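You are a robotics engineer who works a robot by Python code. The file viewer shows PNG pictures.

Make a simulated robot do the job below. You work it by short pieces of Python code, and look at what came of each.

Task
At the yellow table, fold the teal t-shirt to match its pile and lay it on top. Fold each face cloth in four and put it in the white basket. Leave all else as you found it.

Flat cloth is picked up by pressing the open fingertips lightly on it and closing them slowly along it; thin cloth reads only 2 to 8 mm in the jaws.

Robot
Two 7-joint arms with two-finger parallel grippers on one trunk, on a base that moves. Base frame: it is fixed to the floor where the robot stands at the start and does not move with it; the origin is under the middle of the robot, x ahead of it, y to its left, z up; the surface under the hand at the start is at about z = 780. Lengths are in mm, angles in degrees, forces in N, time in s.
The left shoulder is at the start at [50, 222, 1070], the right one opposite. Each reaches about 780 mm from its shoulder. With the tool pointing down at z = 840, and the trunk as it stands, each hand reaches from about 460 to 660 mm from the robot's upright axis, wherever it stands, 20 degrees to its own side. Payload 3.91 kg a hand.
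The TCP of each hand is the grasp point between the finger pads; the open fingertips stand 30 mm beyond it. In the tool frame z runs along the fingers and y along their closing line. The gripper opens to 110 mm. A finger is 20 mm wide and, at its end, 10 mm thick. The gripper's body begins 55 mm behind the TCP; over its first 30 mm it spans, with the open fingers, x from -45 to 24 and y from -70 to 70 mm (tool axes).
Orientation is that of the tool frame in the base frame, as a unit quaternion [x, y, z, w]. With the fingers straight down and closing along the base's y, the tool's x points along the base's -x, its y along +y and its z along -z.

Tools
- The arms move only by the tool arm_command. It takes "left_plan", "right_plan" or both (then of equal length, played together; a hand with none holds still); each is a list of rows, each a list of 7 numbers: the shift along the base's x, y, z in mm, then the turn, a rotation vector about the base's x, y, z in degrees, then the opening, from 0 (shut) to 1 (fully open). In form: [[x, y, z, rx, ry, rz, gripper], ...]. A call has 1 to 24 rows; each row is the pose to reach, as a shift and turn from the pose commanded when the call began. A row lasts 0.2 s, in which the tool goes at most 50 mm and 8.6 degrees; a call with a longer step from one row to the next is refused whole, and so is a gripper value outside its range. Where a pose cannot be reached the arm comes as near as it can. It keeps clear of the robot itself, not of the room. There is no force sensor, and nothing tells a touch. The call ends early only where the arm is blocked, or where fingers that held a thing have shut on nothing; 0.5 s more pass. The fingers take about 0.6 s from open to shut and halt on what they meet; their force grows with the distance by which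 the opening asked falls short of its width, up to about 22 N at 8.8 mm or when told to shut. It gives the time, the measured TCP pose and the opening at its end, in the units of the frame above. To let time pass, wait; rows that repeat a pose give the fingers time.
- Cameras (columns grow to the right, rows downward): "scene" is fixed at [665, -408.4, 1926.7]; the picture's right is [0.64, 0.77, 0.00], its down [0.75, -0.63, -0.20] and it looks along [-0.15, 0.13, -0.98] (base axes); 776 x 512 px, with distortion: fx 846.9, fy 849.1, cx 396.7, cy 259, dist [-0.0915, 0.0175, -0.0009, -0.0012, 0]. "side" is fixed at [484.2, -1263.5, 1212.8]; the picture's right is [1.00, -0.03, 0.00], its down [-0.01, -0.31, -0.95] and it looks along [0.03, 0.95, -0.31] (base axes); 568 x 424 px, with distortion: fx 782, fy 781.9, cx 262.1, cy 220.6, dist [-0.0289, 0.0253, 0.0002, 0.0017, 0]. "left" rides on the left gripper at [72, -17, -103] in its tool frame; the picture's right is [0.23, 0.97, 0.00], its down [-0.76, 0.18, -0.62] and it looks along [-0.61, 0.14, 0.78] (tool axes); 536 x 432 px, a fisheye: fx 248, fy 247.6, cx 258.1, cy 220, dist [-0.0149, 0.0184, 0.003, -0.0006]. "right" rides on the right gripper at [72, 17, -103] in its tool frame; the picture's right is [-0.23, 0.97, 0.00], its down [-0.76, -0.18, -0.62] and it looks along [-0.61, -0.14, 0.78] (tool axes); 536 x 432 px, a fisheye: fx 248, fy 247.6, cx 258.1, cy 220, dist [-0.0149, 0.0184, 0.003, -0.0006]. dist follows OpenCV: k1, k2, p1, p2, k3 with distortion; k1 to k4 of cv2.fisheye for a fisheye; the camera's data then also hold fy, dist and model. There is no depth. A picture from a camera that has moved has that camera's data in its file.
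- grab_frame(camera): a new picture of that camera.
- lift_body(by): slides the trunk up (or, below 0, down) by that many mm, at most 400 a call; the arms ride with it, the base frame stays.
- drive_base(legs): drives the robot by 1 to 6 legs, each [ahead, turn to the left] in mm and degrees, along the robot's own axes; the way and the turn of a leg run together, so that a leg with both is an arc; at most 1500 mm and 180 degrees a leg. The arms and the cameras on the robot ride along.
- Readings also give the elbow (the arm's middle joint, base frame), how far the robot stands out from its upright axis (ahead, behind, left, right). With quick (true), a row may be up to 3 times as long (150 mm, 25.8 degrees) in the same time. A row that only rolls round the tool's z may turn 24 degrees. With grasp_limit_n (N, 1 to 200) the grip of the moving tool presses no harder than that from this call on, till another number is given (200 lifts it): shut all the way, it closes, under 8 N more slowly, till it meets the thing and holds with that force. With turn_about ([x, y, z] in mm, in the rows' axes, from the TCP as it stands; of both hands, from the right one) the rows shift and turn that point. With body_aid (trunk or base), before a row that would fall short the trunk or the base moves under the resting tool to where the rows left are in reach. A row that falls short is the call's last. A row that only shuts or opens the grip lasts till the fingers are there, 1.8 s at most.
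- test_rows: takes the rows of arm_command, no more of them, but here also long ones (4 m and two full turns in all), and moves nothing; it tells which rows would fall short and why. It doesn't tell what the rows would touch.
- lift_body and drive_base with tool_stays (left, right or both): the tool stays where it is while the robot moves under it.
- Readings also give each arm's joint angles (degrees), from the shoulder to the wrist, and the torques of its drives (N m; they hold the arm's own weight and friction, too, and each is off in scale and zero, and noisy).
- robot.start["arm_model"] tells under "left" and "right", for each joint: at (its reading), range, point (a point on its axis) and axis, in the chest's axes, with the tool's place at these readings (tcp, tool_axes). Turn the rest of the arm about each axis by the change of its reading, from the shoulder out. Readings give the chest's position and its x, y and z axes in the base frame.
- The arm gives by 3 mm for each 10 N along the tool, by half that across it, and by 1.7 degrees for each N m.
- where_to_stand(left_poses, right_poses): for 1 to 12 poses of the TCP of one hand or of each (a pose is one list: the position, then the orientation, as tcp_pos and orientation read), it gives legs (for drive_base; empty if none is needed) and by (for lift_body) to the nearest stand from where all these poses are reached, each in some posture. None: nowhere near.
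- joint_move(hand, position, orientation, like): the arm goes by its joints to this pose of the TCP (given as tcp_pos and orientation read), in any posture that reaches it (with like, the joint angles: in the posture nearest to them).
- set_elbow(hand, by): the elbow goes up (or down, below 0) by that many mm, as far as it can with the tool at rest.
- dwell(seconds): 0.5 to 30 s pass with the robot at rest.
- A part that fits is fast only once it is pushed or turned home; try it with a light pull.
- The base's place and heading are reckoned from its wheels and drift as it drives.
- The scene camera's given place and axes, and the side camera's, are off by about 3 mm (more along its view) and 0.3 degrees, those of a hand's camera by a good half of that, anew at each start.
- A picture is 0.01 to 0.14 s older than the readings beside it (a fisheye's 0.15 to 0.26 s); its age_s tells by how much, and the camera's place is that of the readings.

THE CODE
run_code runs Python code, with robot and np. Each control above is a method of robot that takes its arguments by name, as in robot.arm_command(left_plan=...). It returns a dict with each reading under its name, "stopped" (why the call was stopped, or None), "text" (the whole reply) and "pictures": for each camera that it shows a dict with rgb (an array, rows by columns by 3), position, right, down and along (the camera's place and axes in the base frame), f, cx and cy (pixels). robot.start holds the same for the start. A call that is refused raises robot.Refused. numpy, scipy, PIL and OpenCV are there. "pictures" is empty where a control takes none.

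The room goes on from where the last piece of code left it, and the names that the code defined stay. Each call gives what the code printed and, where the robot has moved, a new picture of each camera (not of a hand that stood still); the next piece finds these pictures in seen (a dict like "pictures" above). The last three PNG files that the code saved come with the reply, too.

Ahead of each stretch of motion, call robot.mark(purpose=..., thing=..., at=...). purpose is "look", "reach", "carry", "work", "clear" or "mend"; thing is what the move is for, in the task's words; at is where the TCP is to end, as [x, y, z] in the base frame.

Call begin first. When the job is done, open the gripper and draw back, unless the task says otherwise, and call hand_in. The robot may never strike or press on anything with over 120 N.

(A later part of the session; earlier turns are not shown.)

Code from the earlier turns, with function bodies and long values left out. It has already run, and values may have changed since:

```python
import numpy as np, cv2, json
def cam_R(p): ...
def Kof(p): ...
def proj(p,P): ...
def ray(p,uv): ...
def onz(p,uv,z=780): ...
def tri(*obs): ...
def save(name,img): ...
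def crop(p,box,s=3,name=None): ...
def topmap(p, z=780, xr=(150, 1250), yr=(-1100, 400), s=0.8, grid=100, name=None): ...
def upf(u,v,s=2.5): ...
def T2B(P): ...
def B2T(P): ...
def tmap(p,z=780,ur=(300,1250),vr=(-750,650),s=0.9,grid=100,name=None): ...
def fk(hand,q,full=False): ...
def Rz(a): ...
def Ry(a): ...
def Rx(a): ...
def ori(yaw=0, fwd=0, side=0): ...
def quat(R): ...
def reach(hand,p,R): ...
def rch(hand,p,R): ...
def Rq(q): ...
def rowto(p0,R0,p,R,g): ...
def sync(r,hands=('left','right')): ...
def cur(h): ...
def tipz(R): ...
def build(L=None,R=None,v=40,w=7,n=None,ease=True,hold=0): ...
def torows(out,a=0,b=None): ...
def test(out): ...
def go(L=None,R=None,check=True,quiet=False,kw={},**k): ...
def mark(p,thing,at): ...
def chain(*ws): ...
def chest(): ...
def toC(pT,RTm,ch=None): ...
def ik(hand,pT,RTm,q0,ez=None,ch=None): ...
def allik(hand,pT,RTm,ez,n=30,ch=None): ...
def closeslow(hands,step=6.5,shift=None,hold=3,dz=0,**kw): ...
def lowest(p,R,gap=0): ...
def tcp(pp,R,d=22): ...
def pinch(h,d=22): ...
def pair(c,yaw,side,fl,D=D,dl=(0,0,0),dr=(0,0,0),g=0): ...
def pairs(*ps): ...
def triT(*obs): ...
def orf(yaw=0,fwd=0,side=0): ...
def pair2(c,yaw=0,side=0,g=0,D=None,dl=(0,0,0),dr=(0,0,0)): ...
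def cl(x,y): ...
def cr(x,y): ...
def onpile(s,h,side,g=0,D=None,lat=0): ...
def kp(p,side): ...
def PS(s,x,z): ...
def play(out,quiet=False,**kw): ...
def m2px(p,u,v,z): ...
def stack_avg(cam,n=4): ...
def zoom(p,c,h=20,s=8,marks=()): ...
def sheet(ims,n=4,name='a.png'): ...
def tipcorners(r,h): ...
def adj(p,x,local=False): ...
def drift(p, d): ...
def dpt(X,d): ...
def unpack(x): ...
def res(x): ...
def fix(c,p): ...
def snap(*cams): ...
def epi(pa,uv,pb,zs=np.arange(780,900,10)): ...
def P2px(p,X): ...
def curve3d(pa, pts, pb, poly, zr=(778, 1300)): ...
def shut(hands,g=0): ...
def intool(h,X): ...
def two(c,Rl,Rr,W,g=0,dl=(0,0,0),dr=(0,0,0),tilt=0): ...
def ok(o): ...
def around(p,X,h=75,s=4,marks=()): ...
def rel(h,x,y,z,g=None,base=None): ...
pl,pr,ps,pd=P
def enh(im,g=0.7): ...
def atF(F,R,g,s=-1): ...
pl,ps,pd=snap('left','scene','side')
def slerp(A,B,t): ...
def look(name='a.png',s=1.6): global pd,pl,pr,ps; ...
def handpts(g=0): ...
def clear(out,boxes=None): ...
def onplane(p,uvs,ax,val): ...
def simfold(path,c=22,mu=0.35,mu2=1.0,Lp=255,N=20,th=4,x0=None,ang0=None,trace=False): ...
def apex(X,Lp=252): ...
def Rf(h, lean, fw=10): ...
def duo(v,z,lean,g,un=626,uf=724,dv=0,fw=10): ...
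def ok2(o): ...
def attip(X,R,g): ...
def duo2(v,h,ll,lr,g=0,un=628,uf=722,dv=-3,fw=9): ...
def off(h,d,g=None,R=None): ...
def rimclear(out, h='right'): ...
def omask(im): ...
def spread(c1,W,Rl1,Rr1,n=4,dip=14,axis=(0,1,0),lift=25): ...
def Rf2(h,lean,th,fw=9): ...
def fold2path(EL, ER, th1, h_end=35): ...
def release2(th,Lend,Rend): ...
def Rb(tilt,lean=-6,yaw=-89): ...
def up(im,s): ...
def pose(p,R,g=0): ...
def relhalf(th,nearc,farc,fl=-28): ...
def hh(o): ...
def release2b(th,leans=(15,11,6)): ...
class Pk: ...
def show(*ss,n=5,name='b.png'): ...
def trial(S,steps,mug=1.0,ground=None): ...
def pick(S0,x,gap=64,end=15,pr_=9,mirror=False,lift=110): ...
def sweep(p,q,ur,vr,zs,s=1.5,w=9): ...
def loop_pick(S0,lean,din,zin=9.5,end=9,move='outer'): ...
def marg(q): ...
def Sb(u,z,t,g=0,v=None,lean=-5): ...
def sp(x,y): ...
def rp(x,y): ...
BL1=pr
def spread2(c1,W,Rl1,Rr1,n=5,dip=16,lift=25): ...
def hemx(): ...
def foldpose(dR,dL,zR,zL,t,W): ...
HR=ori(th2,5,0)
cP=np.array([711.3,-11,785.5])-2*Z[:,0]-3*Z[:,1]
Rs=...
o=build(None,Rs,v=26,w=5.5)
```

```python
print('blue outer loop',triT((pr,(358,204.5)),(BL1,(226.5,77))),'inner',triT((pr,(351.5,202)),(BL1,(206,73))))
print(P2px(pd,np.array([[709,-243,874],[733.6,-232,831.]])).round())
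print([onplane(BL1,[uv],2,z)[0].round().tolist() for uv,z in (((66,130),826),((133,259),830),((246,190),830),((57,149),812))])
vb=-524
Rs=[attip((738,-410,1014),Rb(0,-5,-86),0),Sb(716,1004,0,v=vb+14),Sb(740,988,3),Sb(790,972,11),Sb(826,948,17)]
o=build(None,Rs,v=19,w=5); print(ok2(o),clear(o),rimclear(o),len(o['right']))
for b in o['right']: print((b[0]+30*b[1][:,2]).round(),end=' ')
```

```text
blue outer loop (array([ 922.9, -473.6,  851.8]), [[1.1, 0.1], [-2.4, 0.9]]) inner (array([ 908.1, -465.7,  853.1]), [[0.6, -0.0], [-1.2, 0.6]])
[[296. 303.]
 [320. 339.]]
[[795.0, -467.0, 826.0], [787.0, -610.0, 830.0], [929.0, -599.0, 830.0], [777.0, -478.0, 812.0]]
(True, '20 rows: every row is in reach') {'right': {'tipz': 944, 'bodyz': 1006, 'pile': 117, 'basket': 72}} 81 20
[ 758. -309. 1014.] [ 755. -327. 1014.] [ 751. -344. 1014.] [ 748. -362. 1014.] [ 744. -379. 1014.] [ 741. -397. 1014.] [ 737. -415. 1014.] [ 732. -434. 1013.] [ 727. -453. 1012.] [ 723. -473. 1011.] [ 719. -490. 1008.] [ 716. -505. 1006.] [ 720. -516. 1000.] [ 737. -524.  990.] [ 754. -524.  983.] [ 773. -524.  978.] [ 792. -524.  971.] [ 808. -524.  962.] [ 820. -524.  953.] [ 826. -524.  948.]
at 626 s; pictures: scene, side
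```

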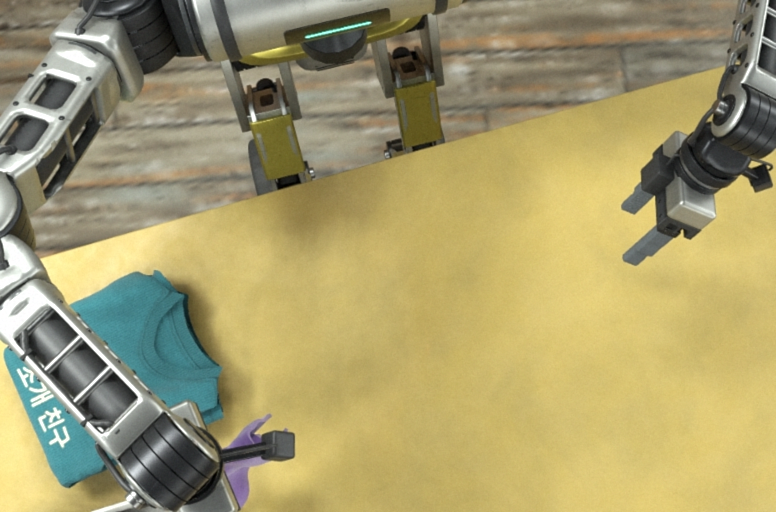

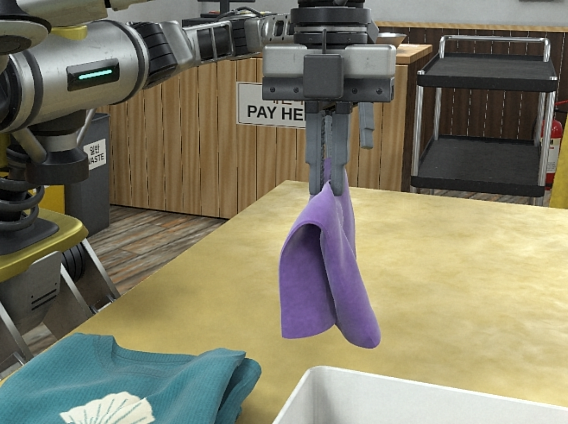

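```python
Rs=[attip((736,-405,1014),Rb(0,-5,-86),0),Sb(709,1000,0,v=vb+22),Sb(728,988,2),Sb(790,972,11),Sb(822,952,16)]
o=build(None,Rs,v=18,w=5); print(ok2(o),clear(o),rimclear(o),len(o['right']))
mark('carry','purple face cloth',Rs[-1][0]); play(o)
look(); sheet([up(pr['rgb'][30:260,110:310],4.6),up(pd['rgb'][300:424,200:350],6)],2,'c.png')
```

```text
(True, '21 rows: every row is in reach') {'right': {'tipz': 948, 'bodyz': 1012, 'pile': 117, 'basket': 76}} 83 21
t=630.6 stopped=None
left: T[622.8 252.4 949.9] err[-0.2  0.4 -0.1] z[ 0.22 -0.44 -0.87] y[ 0.83 -0.38  0.4 ] gap 68.7 q[118.6, 87.3, -110.4, 118.8, -69.8, 71.1, 93.3] elb[ 331.  477. 1081.] tq[6.6, -5.47, 6.55, -0.32, 0.25, -0.05, -0.2]
right: T[ 813.6 -521.6  981. ] err[-0.1 -0.2  0.3] z[ 0.27 -0.09 -0.96] y[0.96 0.06 0.27] gap 7.5 q[108.7, 46.6, -109.1, 47.6, 98.5, -78.5, 85.2] elb[ 476. -473. 1135.] tq[14.85, -2.47, 4.67, -1.16, -0.12, 0.54, -0.12]
base T[234.7 -39.9] hd -2.2 chest z 1071.1
at 631 s; pictures: scene, right, side, c.png
```

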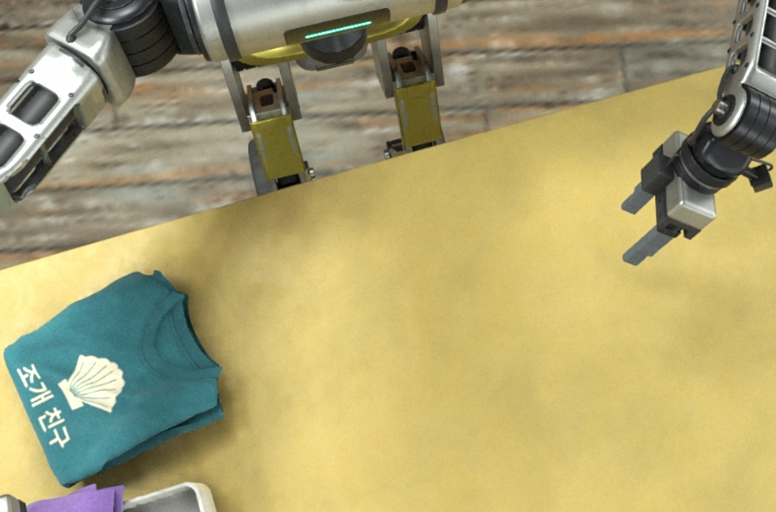

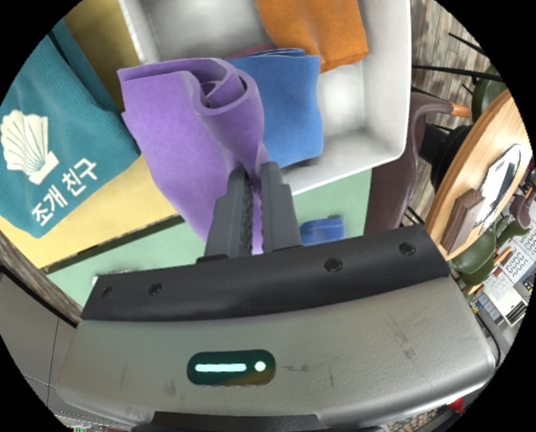

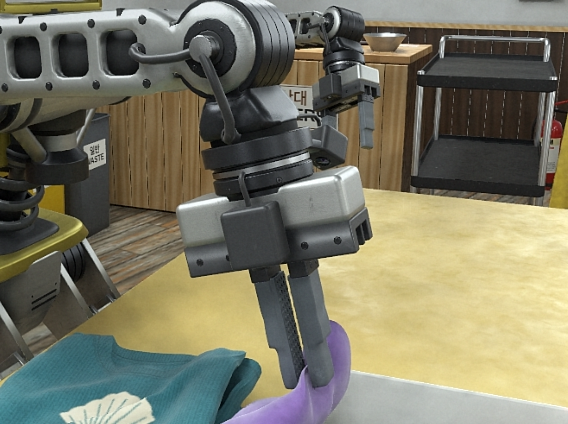

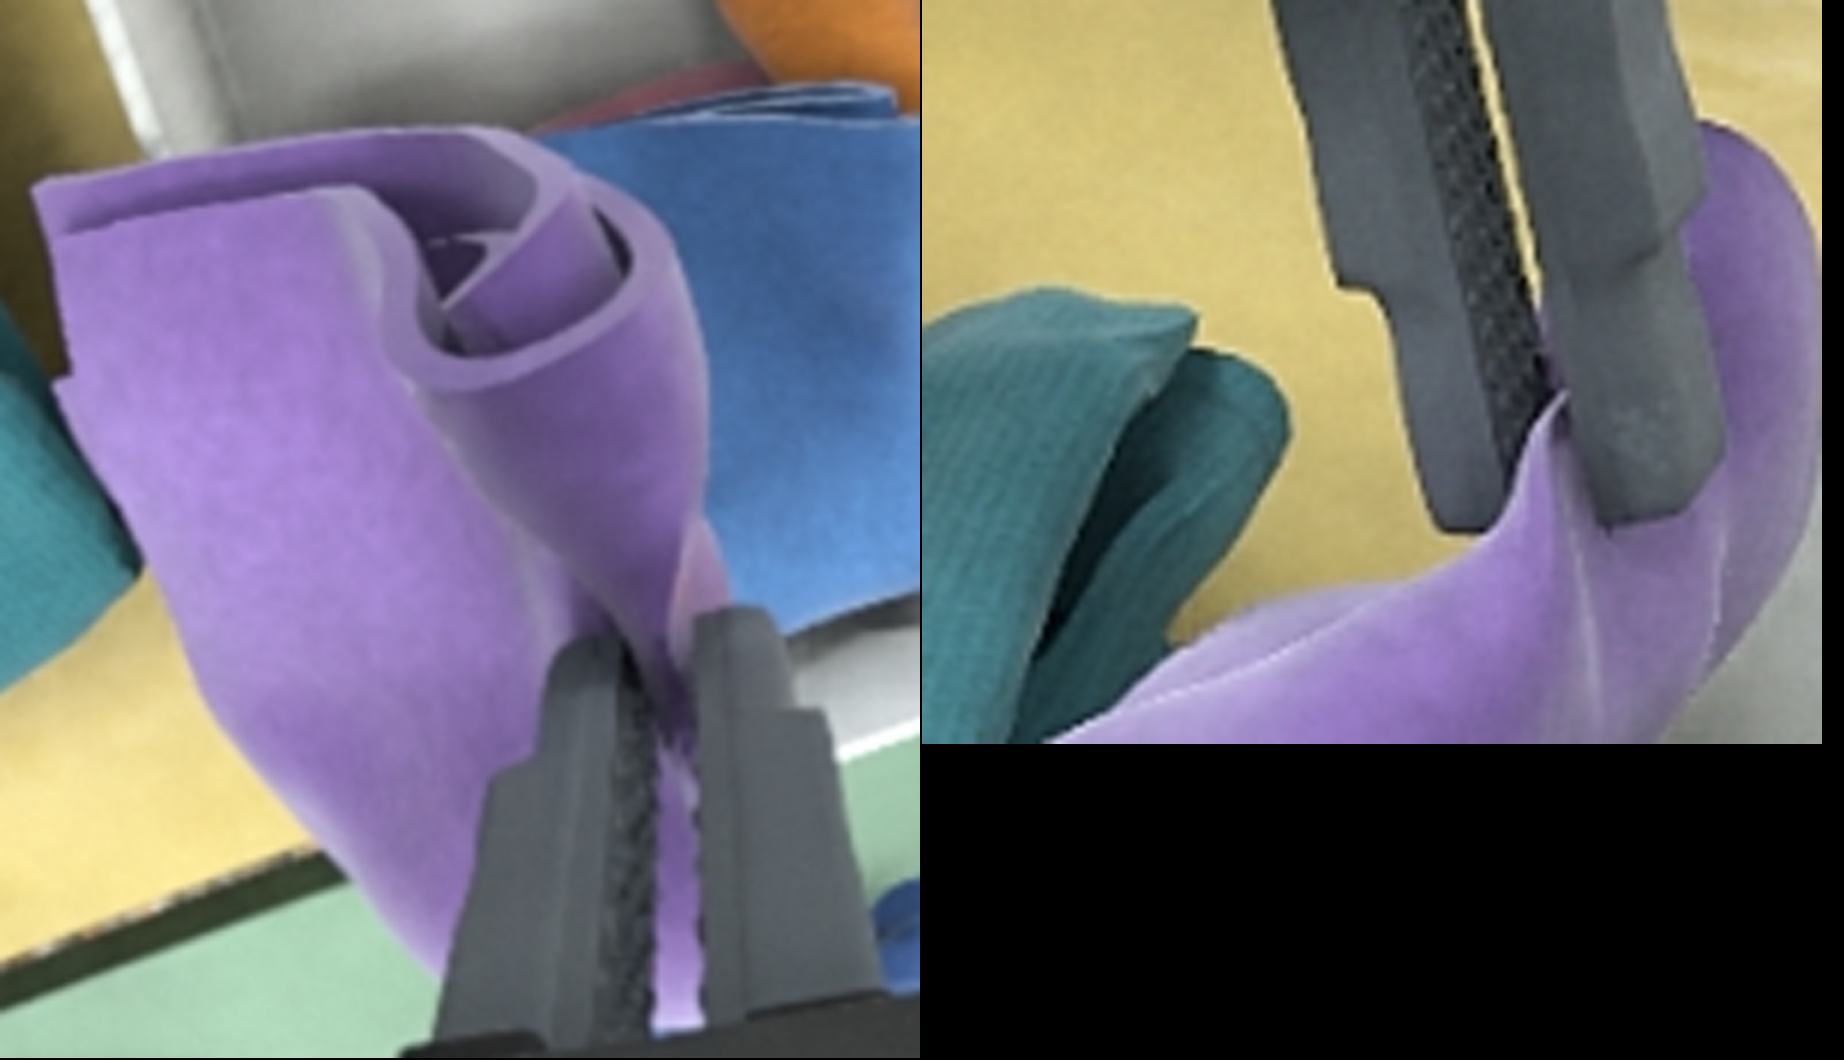

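```python
Rs=[Sb(848,924,21),Sb(866,898,26)]
o=build(None,Rs,v=13,w=5); print(ok2(o),rimclear(o))
mark('carry','purple face cloth',Rs[-1][0]); play(o,True)
look(); sheet([up(pr['rgb'][20:280,60:340],5)],1,'c.png')
```

```text
(True, '7 rows: every row is in reach') 69
at 633 s; pictures: scene, right, side, c.png
```

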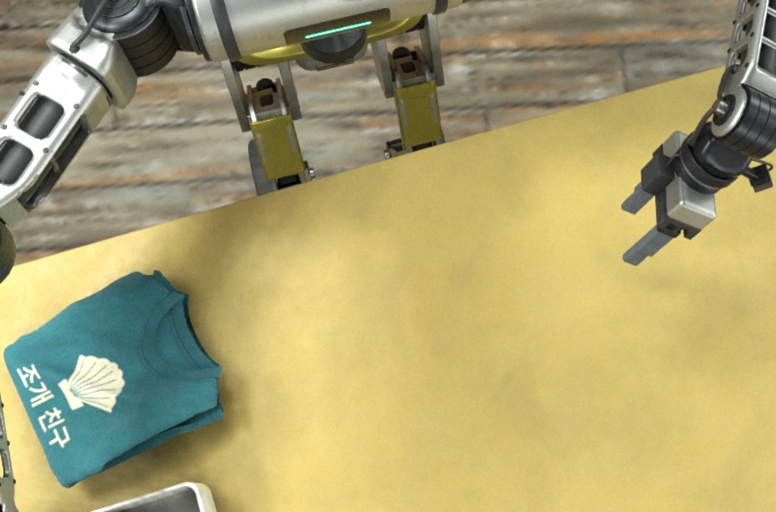

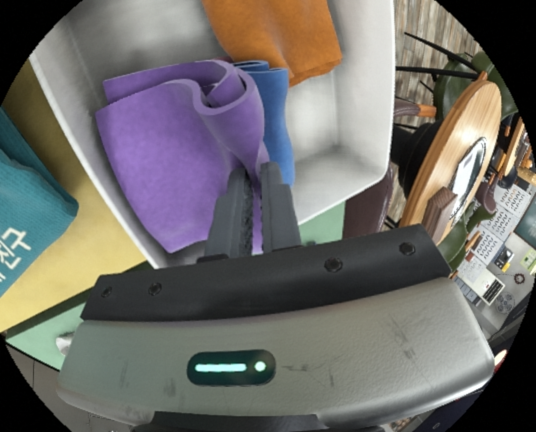

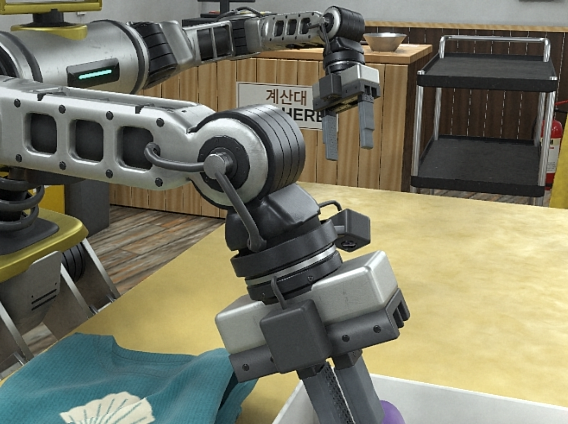

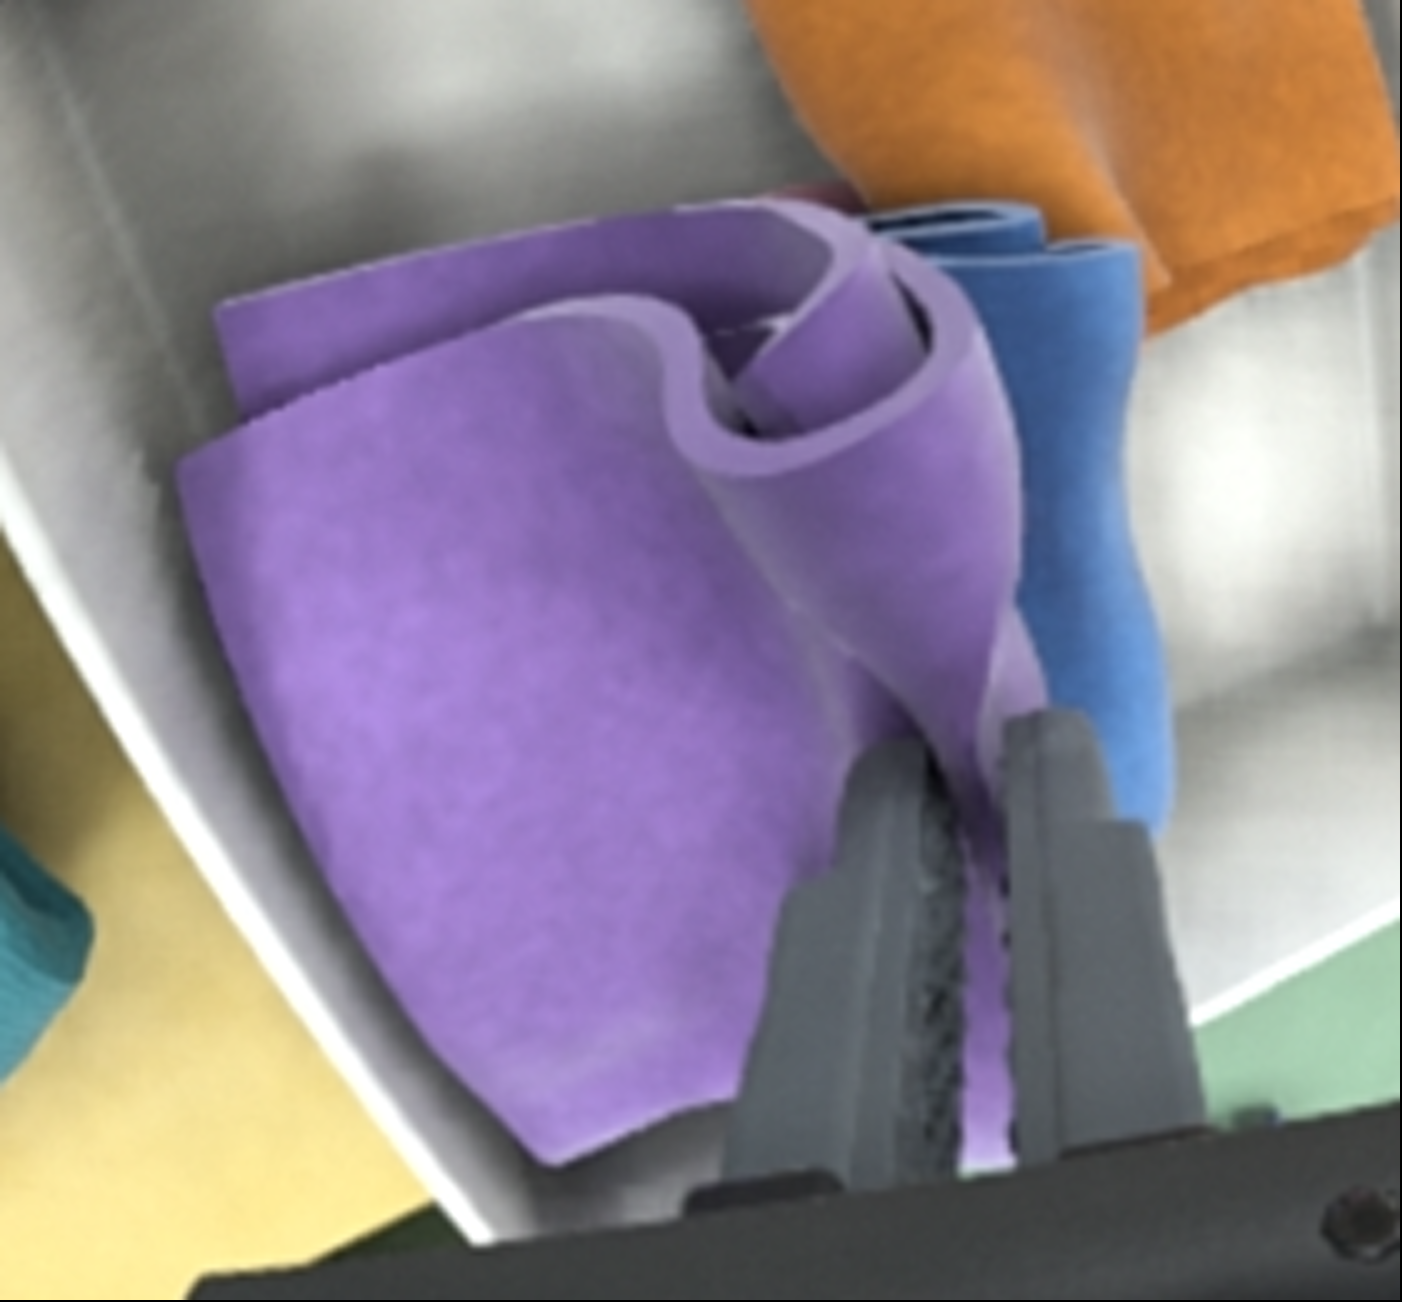

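```python
for n,a in [('top corner',(95.5,113)),('inner corner',(103,81)),('fold corner',(171,253)),('mid tail',(125,200))]:
    print(n,[onplane(pr,[a],2,z)[0].round().tolist() for z in (830,845,860)])
Rs=[Sb(886,886,27),Sb(903,874,29)]
o=build(None,Rs,v=11,w=5); print(ok2(o),rimclear(o))
mark('carry','purple face cloth',Rs[-1][0]); play(o,True)
look(); sheet([up(pr['rgb'][20:280,40:320],5)],1,'c.png')
```

```text
top corner [[783.0, -462.0, 830.0], [786.0, -461.0, 845.0], [789.0, -459.0, 860.0]]
inner corner [[796.0, -443.0, 830.0], [798.0, -443.0, 845.0], [800.0, -443.0, 860.0]]
fold corner [[785.0, -615.0, 830.0], [787.0, -602.0, 845.0], [790.0, -588.0, 860.0]]
mid tail [[773.0, -538.0, 830.0], [777.0, -531.0, 845.0], [780.0, -523.0, 860.0]]
(True, '6 rows: every row is in reach') 46
at 634 s; pictures: scene, right, side, c.png
```

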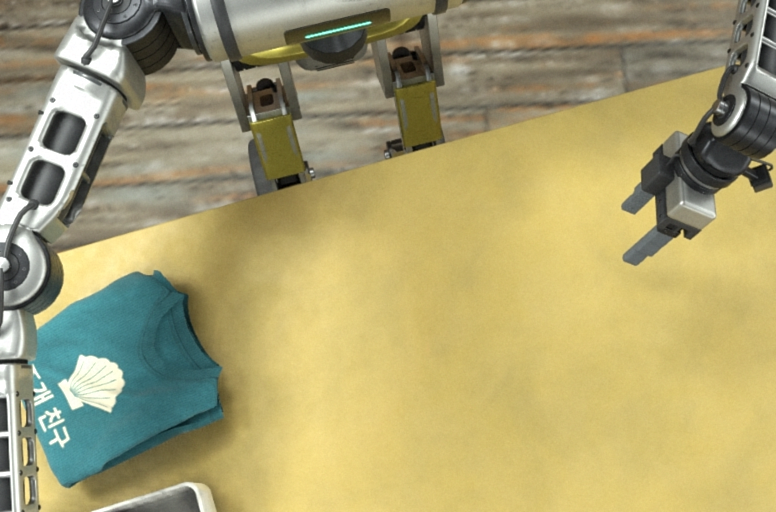

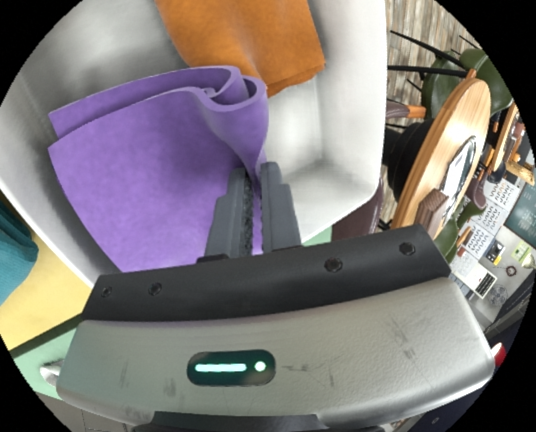

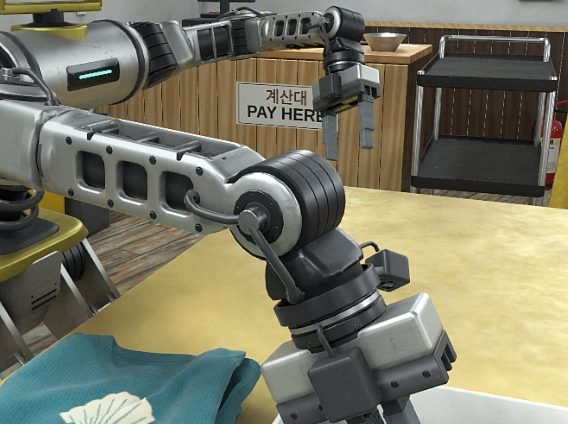

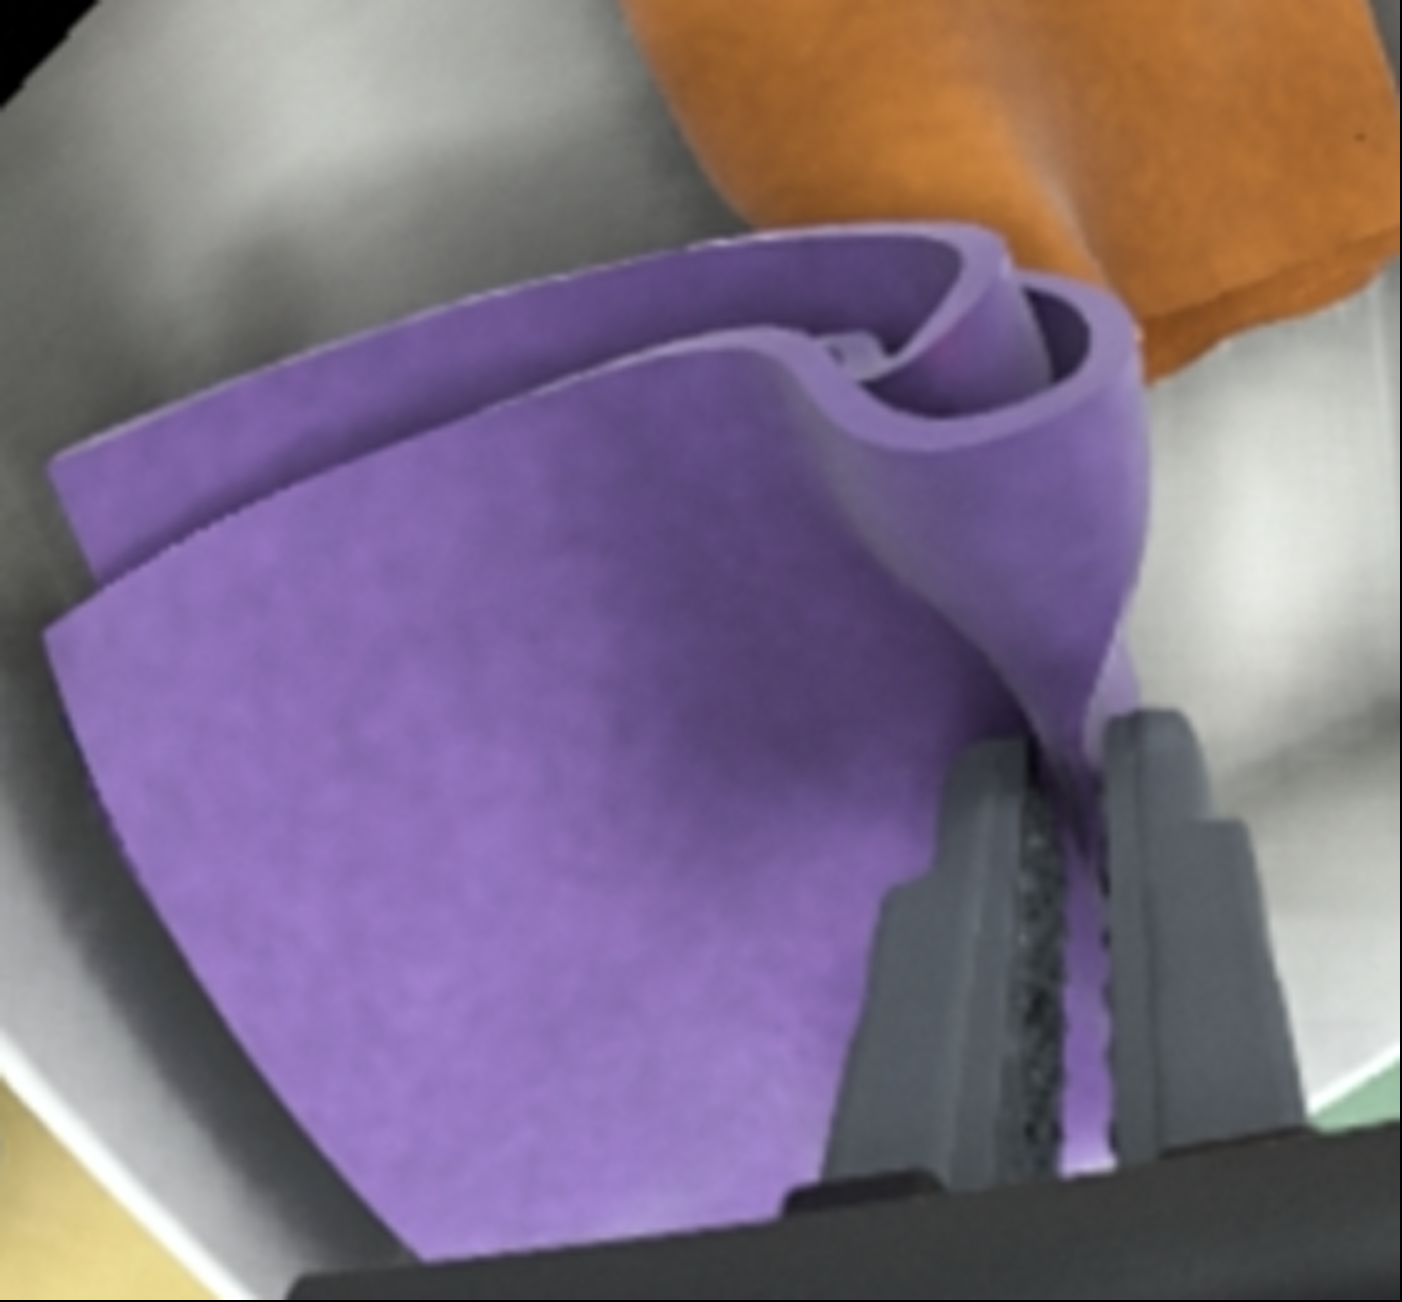

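```python
print(onplane(pr,[(49,147)],2,845).round(),onplane(pr,[(50,113)],2,838).round())
seq=[Sb(*a) for a in ((906,868,30.5,0),(908,864,32,0),(911,865,33,16),(917,867,35,27),(925,871,37,35),(932,877,39,42),(932,890,39,48),(924,908,36.5,54),(911,926,33,58),(906,934,31,58))]
o={'right':[(a[0],a[1],a[2]/110) for a in seq]}; k=ok2(o); print(k,rimclear(o))
if k[0]:
    mark('clear','purple face cloth',seq[-1][0]); play(o,True)
    look(); sheet([up(pr['rgb'][20:290,40:400],4.5)],1,'c.png')
```

```text
[[ 796. -461.  845.]] [[ 803. -445.  838.]]
(True, '10 rows: every row is in reach') 35
at 637 s; pictures: scene, right, side, c.png
```

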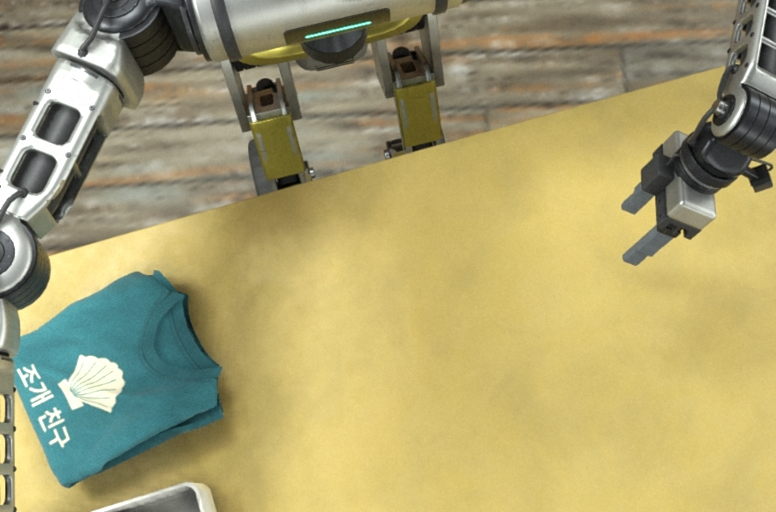

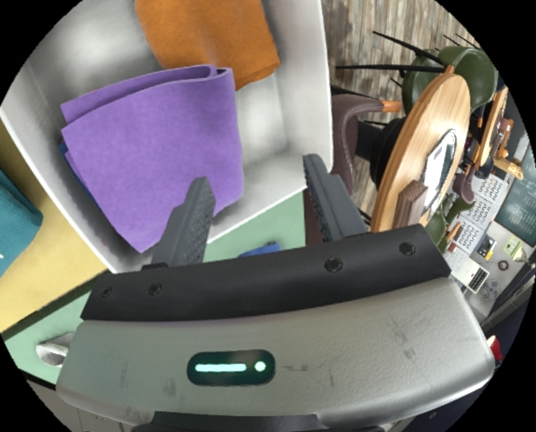

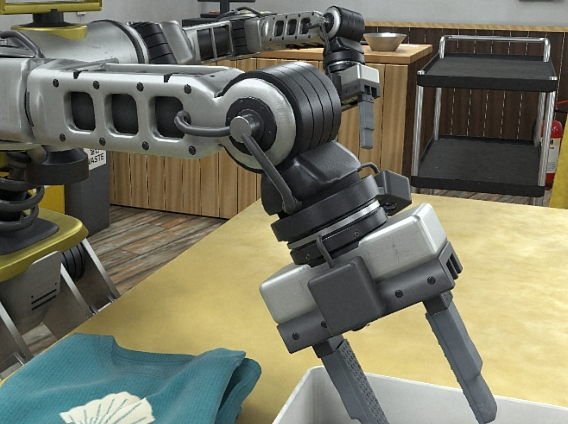

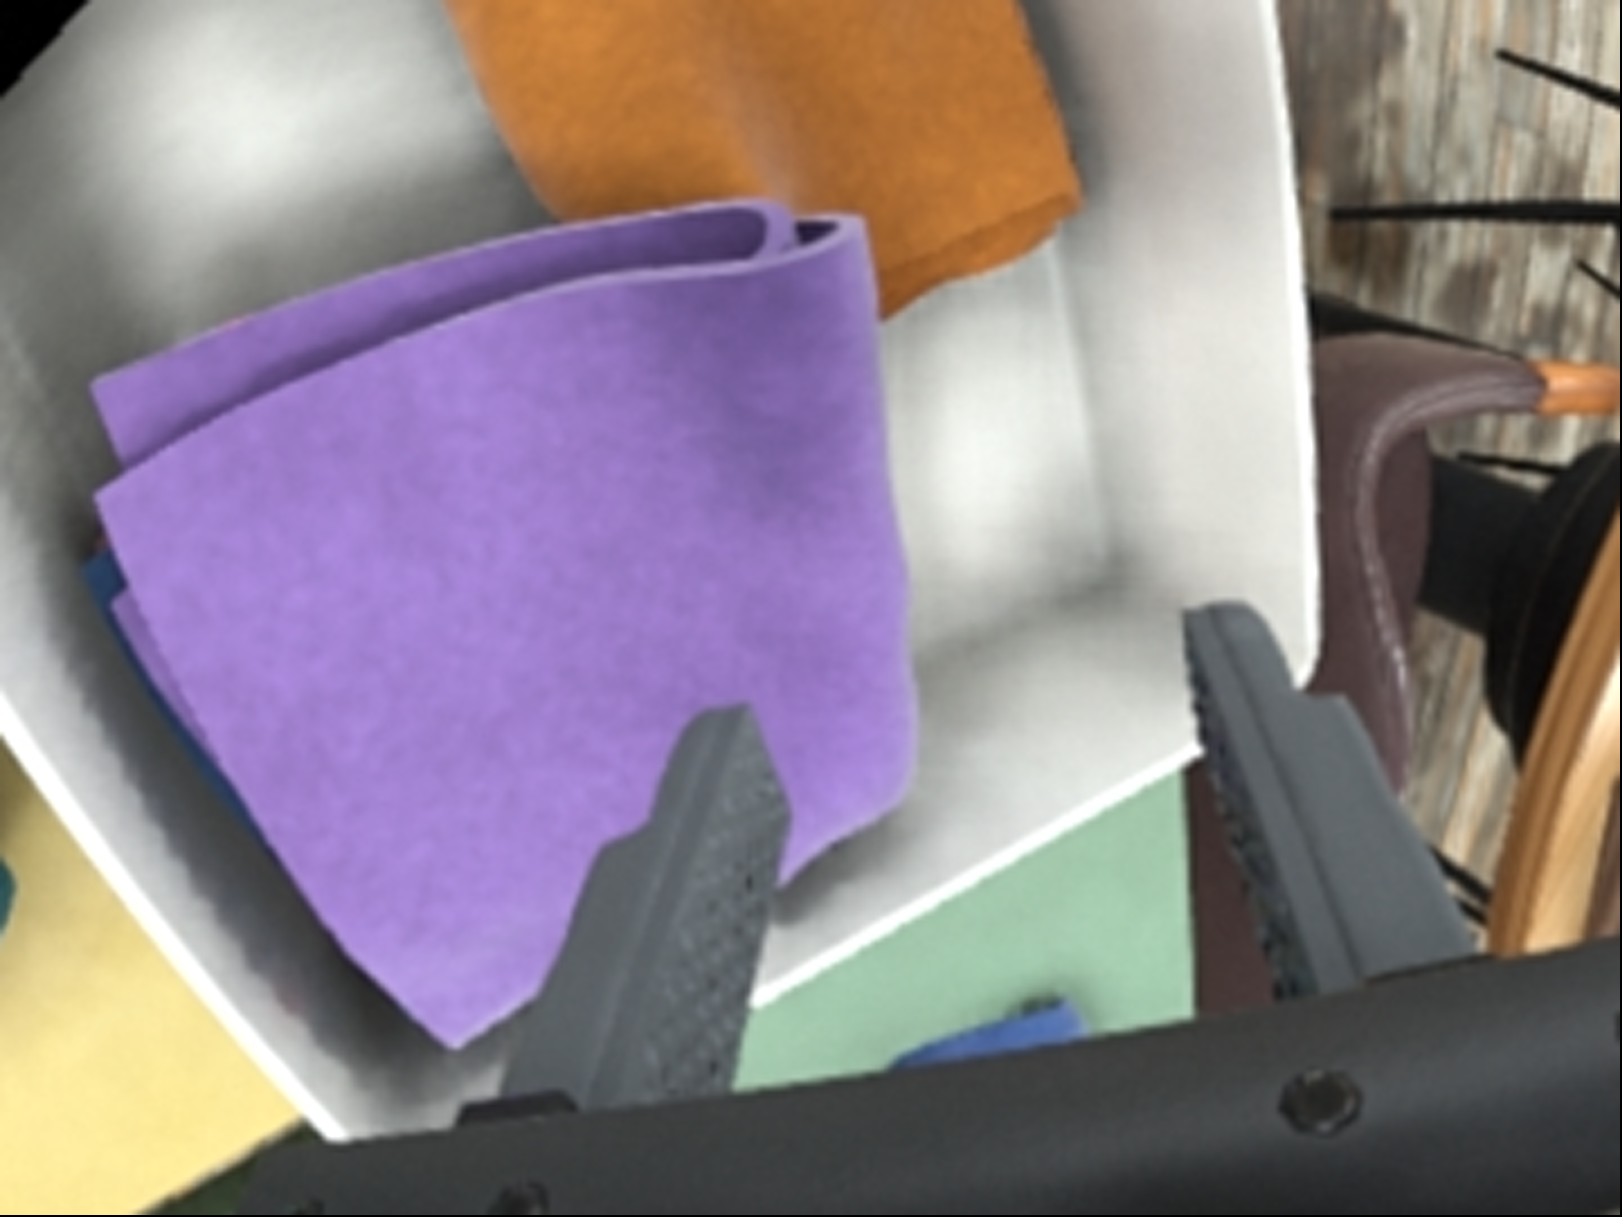

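```python
PL1=pr
Rs=[attip((880,-470,962),Rb(26,-6,-88.5),66),attip((842,-385,965),Rb(20,-10,-88.5),76)]
o=build(None,Rs,v=26,w=5); k=ok2(o); print(k,rimclear(o),clear(o))
if k[0]:
    mark('clear','purple face cloth',Rs[-1][0]); play(o,True)
    look(); PL2=pr; sheet([up(pr['rgb'][60:280,130:360],6)],1,'c.png')
```

```text
(True, '8 rows: every row is in reach') 78 {'right': {'tipz': 920, 'bodyz': 977, 'pile': 107, 'basket': 48}}
at 639 s; pictures: scene, right, side, c.png
```

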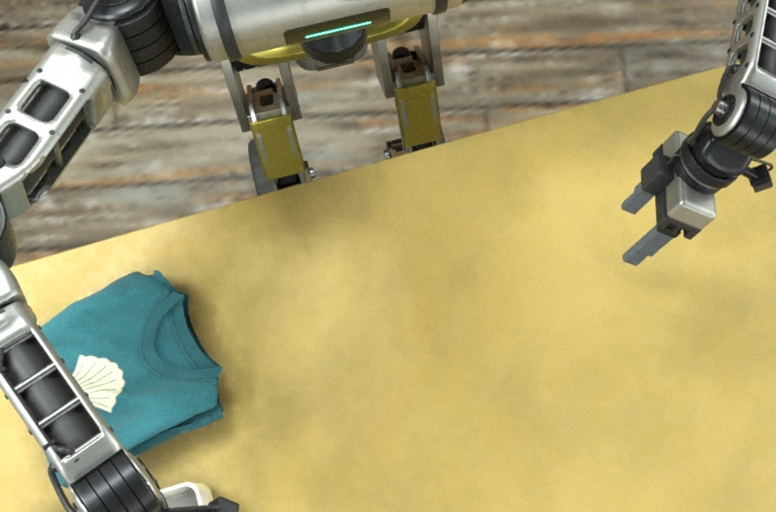

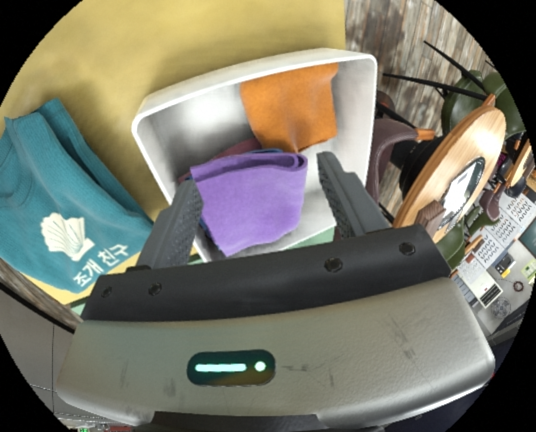

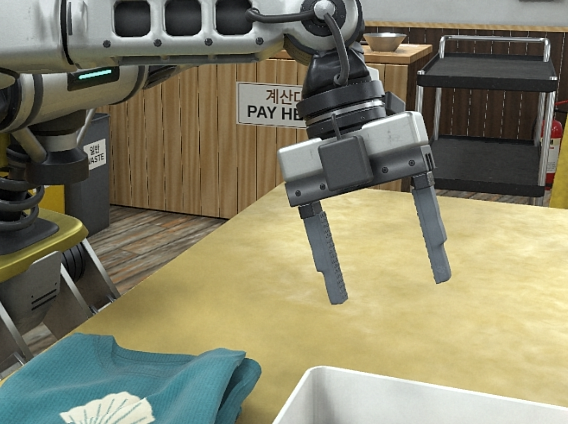

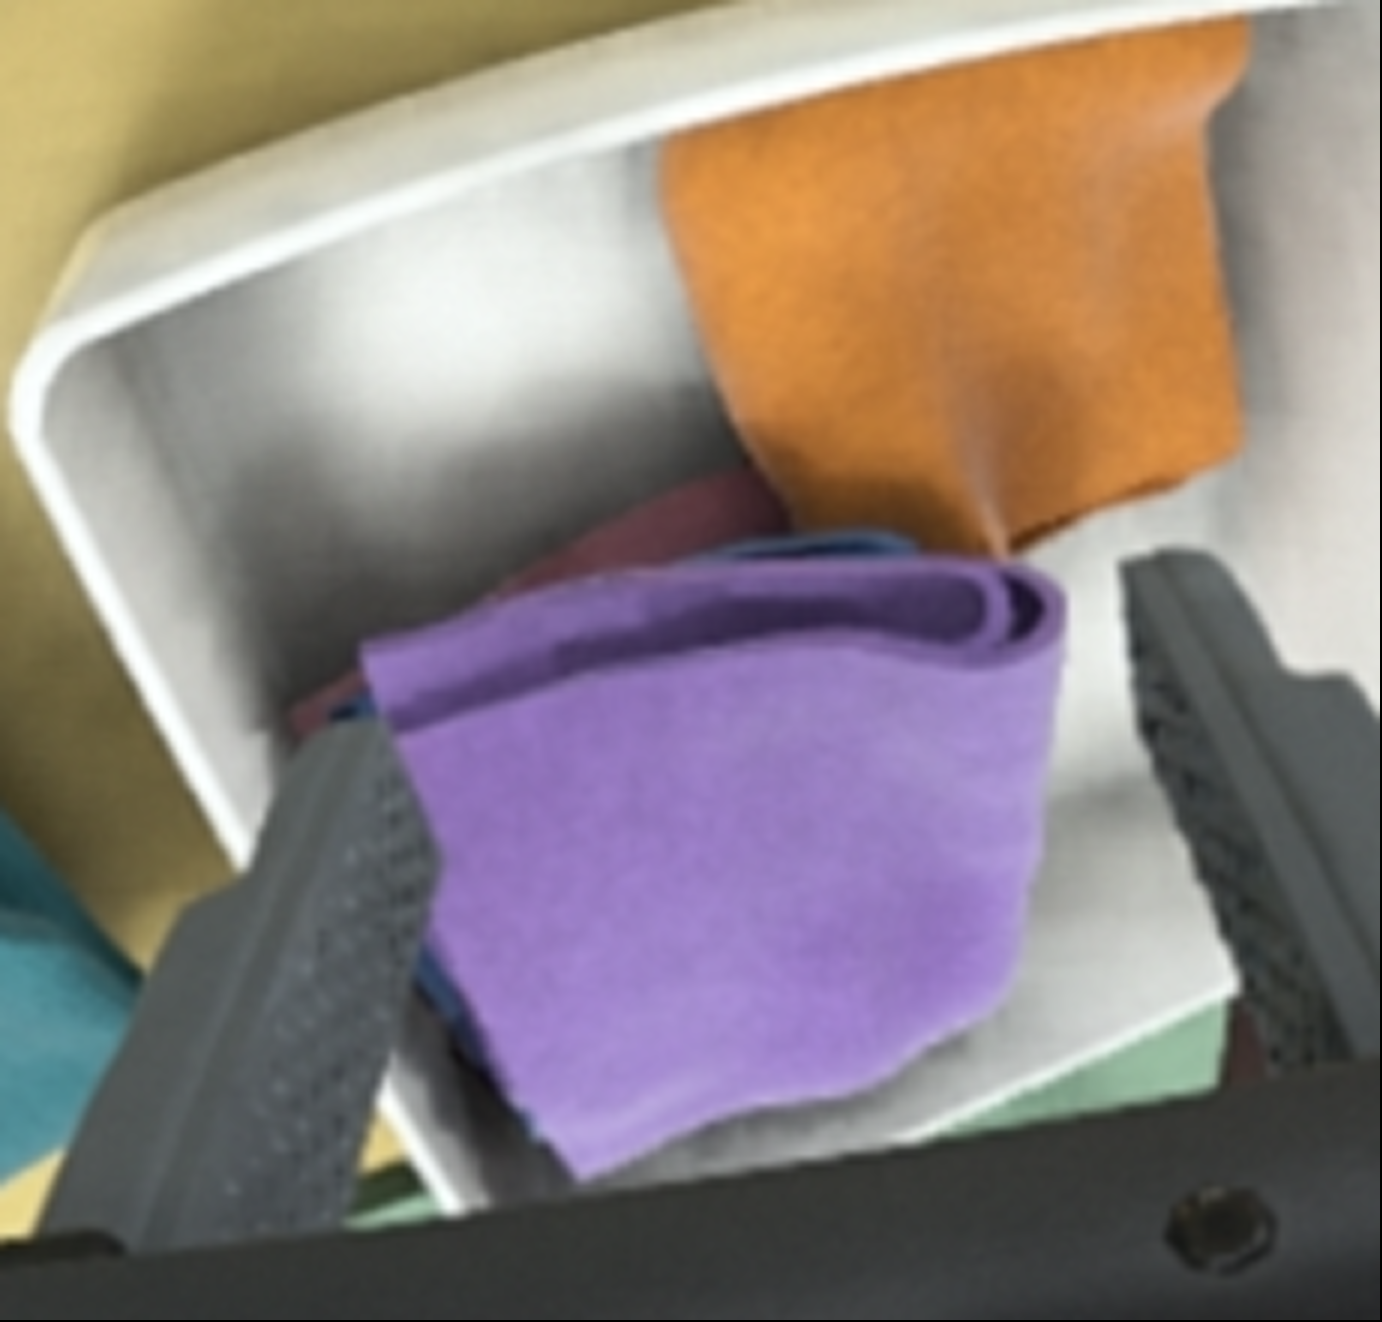

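```python
def q1(x,y): return (40+(x+.5)/4.5-.5,20+(y+.5)/4.5-.5)
def q2(x,y): return (130+(x+.5)/6-.5,60+(y+.5)/6-.5)
for n,a,b in [('inner lead corner',(90,385),(360,648)),('top corner',(93,495),(392,738)),('tail fold corner',(455,1050),(585,1183)),('outer loop',(865,222),(1065,610)),('inner loop',(790,220),(1005,605)),('centre corner',(905,800),(1005,1000)),('loop top',(770,265),(985,665))]:
    print(n,triT((PL1,q1(*a)),(PL2,q2(*b))))
print('bottom corner',[onplane(PL1,[q1(110,603)],2,z)[0].round() for z in (825,832)])
sheet([tmap(PL1,848,(760,980),(-630,-410),s=4,grid=20),tmap(PL2,848,(760,980),(-630,-410),s=4,grid=20)],2,'a.png')
g=PL2['rgb'].astype(float); sheet([np.clip(zoom(PL2,(245,165),60,14).astype(float)*1.5-30,0,255).astype('u1')[560:1300]],1,'b.png')
```

```text
inner lead corner (array([ 800.5, -445.2,  829.7]), [[0.7, -0.8], [-0.5, 0.5]])
top corner (array([ 797.8, -461.6,  841.3]), [[3.0, -3.6], [-2.1, 2.2]])
tail fold corner (array([ 803.4, -602.3,  852.3]), [[0.3, -0.5], [-0.2, 0.3]])
outer loop (array([ 935.5, -467. ,  865.5]), [[-0.2, 0.1], [0.1, -0.0]])
inner loop (array([ 923.3, -463.6,  862.2]), [[-0.1, 0.0], [0.0, 0.0]])
centre corner (array([ 925.1, -601.3,  848.8]), [[1.0, -0.6], [-0.7, 0.3]])
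loop top (array([ 914.1, -469.2,  871.2]), [[-0.6, 0.3], [0.4, -0.1]])
bottom corner [array([ 783., -485.,  825.]), array([ 785., -484.,  832.])]
at 639 s; pictures: a.png, b.png
```

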